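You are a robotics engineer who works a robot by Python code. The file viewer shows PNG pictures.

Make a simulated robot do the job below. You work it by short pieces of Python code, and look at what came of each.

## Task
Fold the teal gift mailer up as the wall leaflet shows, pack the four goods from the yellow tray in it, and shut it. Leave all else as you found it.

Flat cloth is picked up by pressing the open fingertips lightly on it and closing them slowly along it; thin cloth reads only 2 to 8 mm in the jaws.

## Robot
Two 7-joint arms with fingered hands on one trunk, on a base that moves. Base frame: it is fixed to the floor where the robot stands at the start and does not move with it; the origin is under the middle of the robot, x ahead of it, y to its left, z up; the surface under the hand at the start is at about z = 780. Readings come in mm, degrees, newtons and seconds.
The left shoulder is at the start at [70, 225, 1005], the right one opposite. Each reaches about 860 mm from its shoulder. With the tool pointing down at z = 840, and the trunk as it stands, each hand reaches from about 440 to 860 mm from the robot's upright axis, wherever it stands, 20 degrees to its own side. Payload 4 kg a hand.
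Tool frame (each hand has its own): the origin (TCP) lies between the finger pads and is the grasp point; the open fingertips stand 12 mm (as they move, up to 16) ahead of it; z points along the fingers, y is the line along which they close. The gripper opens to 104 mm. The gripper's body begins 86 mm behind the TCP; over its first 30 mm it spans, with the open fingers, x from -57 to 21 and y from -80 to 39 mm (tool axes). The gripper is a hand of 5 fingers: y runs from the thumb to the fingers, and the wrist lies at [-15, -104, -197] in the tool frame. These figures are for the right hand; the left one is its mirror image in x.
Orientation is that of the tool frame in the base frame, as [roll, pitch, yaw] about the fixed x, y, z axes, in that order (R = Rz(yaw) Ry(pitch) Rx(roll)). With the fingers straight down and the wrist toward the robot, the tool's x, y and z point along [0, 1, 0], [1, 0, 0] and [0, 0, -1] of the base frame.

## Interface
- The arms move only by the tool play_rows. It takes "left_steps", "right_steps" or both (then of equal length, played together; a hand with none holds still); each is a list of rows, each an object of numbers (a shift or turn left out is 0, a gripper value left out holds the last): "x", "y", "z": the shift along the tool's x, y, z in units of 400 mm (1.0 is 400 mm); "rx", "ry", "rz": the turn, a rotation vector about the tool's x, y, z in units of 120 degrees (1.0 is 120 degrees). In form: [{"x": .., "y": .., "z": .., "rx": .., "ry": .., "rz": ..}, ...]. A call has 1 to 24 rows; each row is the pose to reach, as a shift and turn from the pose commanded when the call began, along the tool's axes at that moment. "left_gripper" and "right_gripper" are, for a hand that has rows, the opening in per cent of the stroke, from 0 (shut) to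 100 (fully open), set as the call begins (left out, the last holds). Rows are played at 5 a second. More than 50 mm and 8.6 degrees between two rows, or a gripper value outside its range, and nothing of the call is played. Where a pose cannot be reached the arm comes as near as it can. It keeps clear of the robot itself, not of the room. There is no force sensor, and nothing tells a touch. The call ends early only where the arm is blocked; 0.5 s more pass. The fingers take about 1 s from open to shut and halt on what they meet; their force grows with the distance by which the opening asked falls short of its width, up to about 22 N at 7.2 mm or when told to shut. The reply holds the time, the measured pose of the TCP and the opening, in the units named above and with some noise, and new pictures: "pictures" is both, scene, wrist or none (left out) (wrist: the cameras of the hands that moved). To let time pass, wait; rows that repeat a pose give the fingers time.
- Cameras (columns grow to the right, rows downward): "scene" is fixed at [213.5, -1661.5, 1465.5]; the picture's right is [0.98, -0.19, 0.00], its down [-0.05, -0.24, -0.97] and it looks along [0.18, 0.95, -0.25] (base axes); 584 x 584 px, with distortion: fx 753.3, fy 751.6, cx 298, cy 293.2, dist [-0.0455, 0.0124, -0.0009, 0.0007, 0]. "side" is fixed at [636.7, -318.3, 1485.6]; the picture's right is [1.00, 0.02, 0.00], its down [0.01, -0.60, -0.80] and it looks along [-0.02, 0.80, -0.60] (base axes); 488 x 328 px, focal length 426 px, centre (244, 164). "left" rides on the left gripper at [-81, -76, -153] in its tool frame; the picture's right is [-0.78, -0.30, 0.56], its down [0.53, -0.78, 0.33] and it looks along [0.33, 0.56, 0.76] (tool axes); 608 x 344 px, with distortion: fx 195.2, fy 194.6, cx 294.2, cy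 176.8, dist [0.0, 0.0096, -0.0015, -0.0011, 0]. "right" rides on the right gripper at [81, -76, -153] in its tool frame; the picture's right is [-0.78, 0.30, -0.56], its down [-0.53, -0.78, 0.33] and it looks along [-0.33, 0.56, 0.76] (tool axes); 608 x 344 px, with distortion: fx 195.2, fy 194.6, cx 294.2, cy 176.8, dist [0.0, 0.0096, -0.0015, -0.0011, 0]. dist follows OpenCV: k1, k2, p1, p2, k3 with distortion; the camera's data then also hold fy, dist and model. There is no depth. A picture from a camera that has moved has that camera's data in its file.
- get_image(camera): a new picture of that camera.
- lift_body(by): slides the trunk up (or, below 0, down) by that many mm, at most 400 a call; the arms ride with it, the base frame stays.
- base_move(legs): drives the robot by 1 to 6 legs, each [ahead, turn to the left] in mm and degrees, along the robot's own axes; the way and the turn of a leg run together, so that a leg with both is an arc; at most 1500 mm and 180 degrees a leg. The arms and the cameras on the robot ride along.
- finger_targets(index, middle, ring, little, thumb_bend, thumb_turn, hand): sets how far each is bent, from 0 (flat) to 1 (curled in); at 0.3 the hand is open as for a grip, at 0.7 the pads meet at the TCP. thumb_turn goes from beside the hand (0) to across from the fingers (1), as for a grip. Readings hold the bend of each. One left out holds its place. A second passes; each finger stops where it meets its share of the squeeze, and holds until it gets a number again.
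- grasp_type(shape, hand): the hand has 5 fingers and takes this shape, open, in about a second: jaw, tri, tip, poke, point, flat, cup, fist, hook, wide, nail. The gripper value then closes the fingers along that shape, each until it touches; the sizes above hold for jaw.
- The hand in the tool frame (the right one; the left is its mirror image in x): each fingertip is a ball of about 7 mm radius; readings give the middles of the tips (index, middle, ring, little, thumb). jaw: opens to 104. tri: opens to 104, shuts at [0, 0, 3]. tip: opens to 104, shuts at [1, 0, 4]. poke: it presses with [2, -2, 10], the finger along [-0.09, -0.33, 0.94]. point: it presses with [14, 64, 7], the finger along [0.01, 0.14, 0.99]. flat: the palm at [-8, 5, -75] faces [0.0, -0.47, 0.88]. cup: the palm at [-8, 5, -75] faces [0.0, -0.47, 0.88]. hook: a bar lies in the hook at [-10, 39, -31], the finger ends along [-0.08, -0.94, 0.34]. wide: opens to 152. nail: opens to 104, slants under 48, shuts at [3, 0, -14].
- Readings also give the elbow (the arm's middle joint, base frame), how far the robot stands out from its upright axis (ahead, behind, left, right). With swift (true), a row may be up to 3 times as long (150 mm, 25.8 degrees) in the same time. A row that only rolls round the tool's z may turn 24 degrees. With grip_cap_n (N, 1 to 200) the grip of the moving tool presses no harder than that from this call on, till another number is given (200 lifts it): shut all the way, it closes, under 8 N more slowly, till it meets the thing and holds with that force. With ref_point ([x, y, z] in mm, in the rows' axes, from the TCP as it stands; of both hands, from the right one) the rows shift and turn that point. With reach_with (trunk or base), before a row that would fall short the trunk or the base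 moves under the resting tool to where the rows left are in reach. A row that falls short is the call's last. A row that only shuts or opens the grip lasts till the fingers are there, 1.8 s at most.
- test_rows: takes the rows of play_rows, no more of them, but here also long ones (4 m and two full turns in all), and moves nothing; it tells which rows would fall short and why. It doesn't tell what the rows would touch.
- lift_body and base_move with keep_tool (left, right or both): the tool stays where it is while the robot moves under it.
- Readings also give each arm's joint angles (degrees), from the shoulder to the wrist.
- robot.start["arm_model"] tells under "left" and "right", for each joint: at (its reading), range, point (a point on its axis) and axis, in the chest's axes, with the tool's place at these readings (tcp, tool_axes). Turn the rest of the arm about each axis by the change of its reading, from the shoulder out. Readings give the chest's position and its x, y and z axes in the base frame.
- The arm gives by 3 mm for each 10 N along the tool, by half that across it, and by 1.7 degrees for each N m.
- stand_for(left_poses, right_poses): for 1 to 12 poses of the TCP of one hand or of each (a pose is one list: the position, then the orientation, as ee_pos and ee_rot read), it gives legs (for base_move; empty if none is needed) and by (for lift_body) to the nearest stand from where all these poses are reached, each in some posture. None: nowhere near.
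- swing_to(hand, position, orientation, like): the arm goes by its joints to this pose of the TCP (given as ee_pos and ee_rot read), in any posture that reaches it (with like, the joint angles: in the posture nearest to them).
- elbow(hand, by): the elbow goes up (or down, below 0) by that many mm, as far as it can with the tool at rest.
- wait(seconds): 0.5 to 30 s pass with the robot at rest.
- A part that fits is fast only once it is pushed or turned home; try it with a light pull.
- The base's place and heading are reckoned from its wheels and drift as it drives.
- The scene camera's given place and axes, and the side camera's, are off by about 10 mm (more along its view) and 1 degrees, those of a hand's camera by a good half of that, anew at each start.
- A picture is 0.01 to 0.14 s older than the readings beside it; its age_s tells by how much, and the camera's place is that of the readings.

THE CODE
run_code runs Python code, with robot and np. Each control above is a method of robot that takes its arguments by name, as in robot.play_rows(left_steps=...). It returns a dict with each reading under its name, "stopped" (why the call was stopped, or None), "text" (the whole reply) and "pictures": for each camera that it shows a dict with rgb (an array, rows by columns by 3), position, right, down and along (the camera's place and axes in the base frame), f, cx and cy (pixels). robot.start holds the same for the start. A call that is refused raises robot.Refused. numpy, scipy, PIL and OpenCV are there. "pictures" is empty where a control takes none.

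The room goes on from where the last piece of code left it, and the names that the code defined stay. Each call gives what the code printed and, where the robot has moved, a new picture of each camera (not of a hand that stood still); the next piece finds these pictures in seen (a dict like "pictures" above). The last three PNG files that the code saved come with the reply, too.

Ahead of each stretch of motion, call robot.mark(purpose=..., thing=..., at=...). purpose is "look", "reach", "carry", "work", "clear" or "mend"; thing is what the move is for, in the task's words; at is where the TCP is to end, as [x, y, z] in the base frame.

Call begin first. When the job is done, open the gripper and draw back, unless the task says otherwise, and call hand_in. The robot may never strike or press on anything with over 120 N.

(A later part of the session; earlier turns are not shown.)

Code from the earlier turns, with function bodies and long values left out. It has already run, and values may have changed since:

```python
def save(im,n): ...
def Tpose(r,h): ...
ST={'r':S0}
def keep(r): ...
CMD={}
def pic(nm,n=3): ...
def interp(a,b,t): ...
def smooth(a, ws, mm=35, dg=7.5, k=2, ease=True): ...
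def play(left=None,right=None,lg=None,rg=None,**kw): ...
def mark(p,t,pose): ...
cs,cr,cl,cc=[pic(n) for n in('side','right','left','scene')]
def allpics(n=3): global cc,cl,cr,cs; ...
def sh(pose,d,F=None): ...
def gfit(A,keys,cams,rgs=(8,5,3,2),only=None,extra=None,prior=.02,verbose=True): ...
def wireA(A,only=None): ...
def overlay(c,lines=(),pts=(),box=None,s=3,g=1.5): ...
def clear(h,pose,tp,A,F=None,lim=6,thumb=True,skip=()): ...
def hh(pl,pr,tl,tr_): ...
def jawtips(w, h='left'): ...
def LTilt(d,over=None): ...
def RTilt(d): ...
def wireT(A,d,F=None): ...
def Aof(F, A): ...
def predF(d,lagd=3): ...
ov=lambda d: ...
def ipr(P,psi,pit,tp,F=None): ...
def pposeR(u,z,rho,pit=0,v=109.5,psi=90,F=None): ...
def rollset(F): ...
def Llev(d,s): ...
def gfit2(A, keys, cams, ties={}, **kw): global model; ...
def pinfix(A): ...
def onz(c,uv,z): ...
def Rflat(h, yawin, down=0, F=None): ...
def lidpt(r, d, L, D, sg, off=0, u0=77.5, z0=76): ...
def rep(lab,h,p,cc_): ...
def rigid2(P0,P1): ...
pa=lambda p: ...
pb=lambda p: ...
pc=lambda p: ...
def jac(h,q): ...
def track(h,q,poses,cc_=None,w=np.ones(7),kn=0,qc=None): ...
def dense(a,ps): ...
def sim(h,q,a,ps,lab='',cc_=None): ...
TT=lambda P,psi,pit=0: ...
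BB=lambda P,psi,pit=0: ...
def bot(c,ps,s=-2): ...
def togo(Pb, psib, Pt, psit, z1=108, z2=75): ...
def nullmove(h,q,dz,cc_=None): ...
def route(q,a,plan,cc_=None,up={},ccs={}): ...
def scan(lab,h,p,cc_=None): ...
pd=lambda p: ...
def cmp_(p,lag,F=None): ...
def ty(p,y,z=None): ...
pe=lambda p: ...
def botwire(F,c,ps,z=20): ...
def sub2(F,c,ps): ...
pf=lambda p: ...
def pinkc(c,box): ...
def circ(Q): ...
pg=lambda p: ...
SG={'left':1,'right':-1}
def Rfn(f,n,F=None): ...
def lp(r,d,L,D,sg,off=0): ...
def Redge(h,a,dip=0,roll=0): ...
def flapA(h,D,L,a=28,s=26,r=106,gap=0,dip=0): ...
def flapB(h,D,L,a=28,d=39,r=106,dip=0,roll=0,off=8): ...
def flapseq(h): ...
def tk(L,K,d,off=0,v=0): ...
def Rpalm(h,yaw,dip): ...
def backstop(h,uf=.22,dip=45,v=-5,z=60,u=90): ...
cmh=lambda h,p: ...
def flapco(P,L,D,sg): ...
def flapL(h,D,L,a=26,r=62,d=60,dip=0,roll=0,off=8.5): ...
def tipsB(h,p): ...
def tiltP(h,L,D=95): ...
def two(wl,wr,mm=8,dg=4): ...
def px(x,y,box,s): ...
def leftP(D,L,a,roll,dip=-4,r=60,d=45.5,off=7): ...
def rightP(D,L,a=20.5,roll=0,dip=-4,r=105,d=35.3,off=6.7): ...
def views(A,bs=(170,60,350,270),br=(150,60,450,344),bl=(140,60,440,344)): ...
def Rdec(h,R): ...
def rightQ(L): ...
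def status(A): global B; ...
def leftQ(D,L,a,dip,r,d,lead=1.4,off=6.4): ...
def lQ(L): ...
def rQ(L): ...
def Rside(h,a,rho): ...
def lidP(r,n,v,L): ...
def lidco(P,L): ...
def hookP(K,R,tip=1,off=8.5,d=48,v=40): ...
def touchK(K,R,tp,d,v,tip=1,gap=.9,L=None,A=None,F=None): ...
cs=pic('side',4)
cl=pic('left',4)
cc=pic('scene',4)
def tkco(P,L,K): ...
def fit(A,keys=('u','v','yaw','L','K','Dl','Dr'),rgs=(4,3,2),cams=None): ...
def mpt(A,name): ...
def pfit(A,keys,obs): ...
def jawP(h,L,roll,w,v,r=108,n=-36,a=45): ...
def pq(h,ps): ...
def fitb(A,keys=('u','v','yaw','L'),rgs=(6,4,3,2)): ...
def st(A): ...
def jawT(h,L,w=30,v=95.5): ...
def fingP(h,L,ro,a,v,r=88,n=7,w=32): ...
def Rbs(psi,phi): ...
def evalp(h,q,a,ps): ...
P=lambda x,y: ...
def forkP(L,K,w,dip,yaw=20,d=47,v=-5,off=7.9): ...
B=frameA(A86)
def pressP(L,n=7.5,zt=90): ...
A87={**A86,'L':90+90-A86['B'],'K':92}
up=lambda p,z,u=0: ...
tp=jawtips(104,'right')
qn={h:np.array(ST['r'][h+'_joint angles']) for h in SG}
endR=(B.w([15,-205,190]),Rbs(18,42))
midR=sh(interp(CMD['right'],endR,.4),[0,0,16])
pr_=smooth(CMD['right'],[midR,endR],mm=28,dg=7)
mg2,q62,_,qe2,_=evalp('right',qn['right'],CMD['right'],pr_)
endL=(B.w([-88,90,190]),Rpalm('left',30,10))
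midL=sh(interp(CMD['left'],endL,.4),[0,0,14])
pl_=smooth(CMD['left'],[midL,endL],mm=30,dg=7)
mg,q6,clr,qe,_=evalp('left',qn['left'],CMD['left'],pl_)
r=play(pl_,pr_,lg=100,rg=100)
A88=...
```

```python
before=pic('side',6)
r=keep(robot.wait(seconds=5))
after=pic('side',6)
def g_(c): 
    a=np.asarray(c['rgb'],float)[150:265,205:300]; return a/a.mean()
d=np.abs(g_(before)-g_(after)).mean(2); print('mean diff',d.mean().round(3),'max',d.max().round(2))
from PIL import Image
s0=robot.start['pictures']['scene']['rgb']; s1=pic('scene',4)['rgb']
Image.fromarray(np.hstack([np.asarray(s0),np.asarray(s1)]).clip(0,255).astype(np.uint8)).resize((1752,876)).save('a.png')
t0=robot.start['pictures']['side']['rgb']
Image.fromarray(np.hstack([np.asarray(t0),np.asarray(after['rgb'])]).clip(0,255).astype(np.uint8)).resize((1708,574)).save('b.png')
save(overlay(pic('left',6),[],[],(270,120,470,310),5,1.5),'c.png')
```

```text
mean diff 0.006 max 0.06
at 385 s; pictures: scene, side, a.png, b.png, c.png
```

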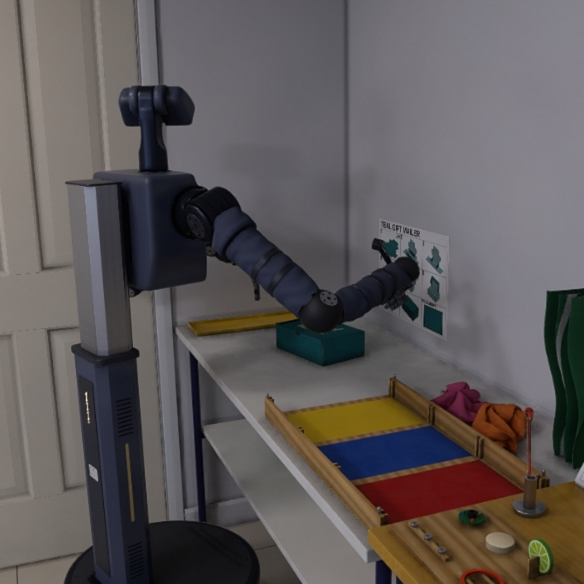

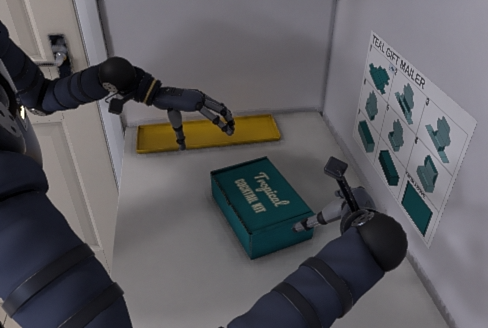

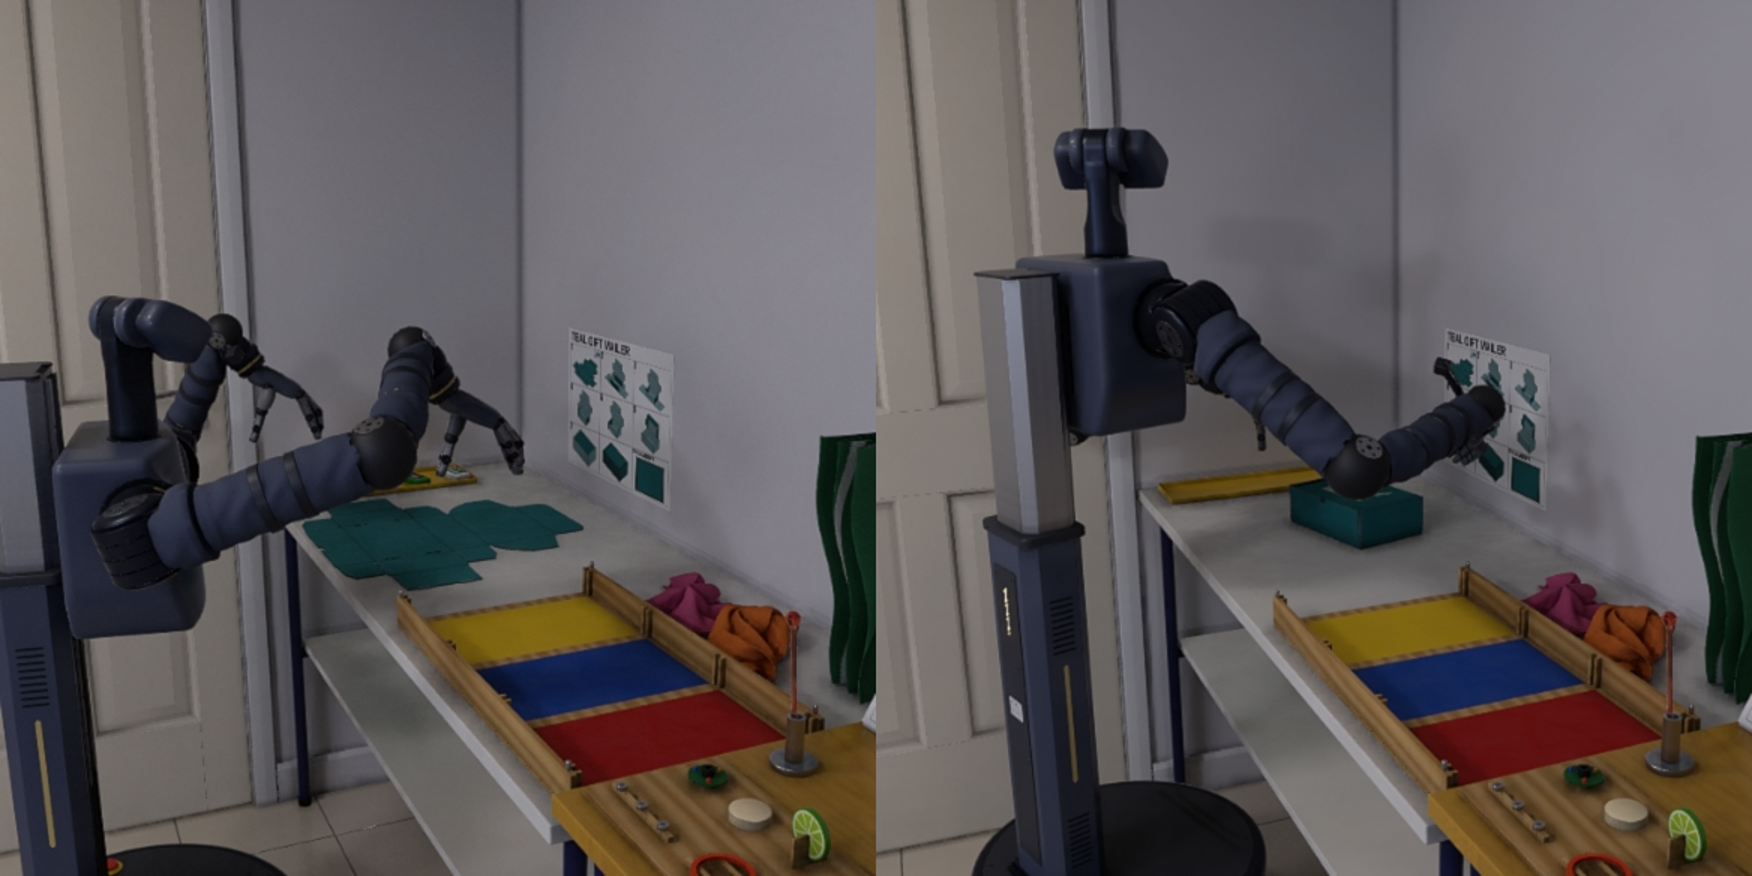

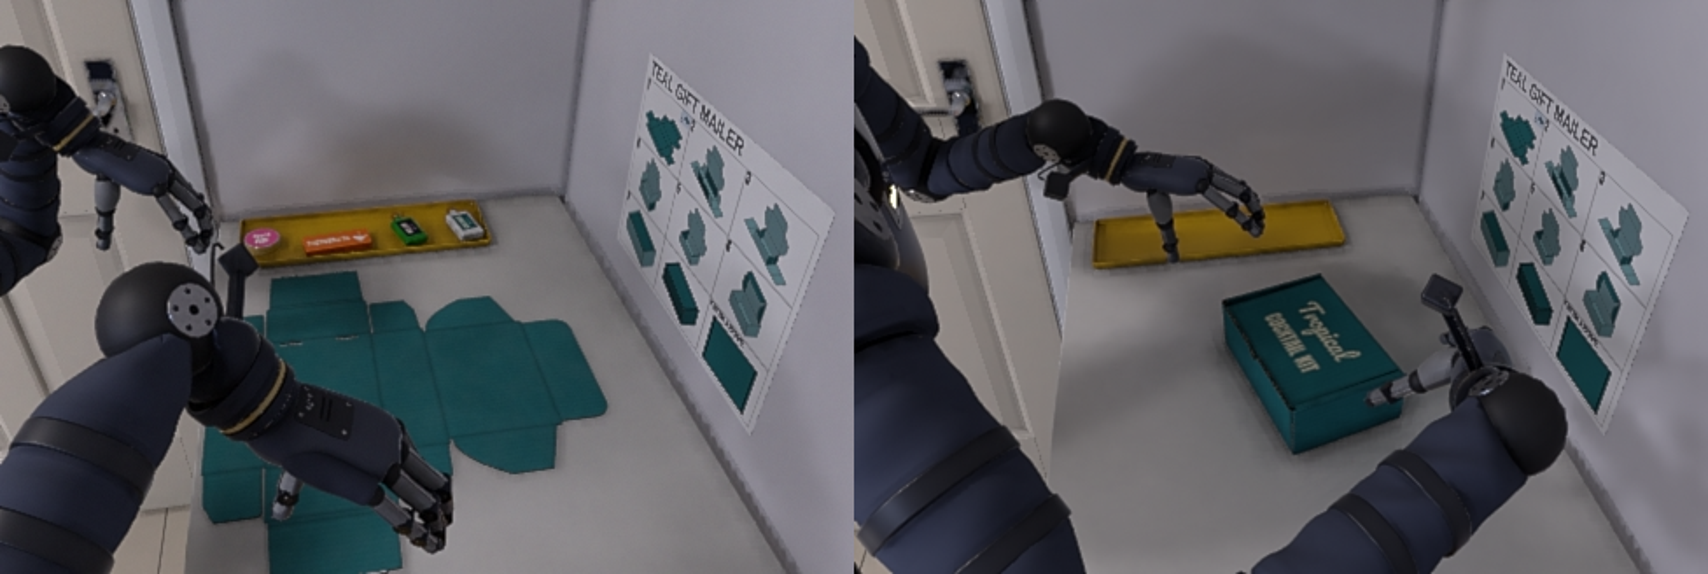

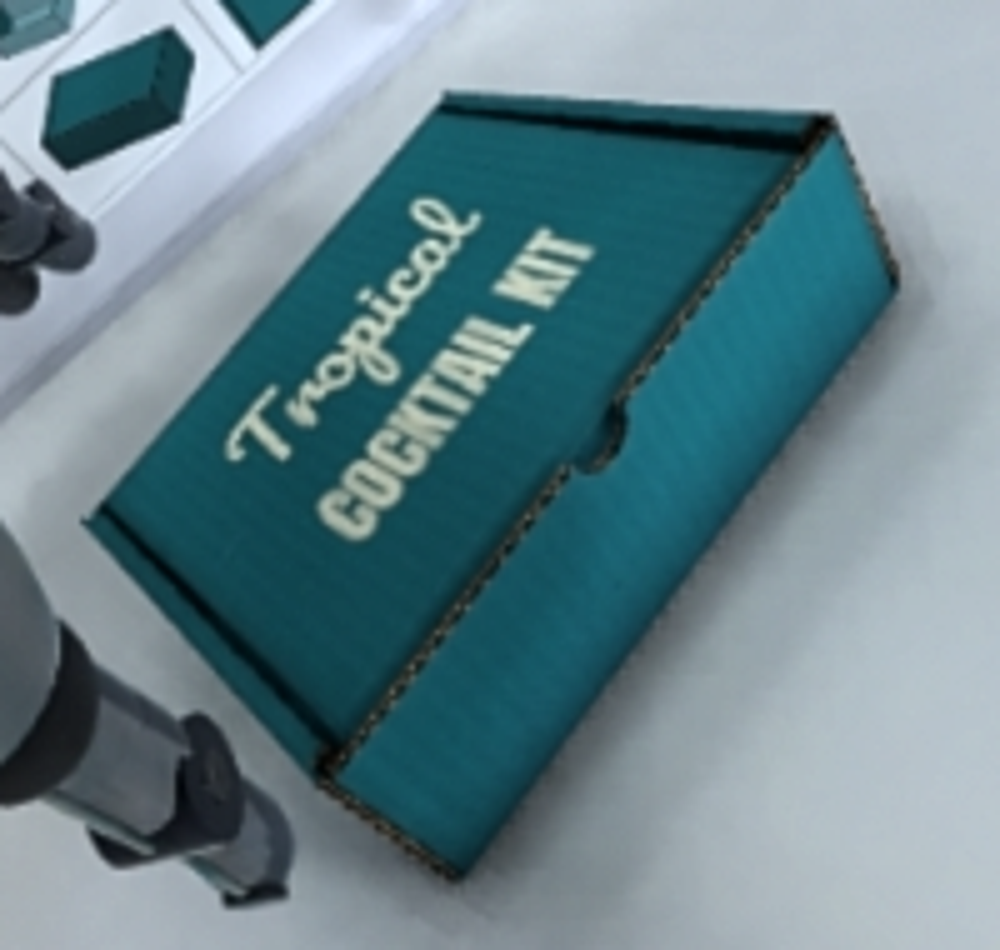

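Request:
hand_in()

```text
Handed in.
```

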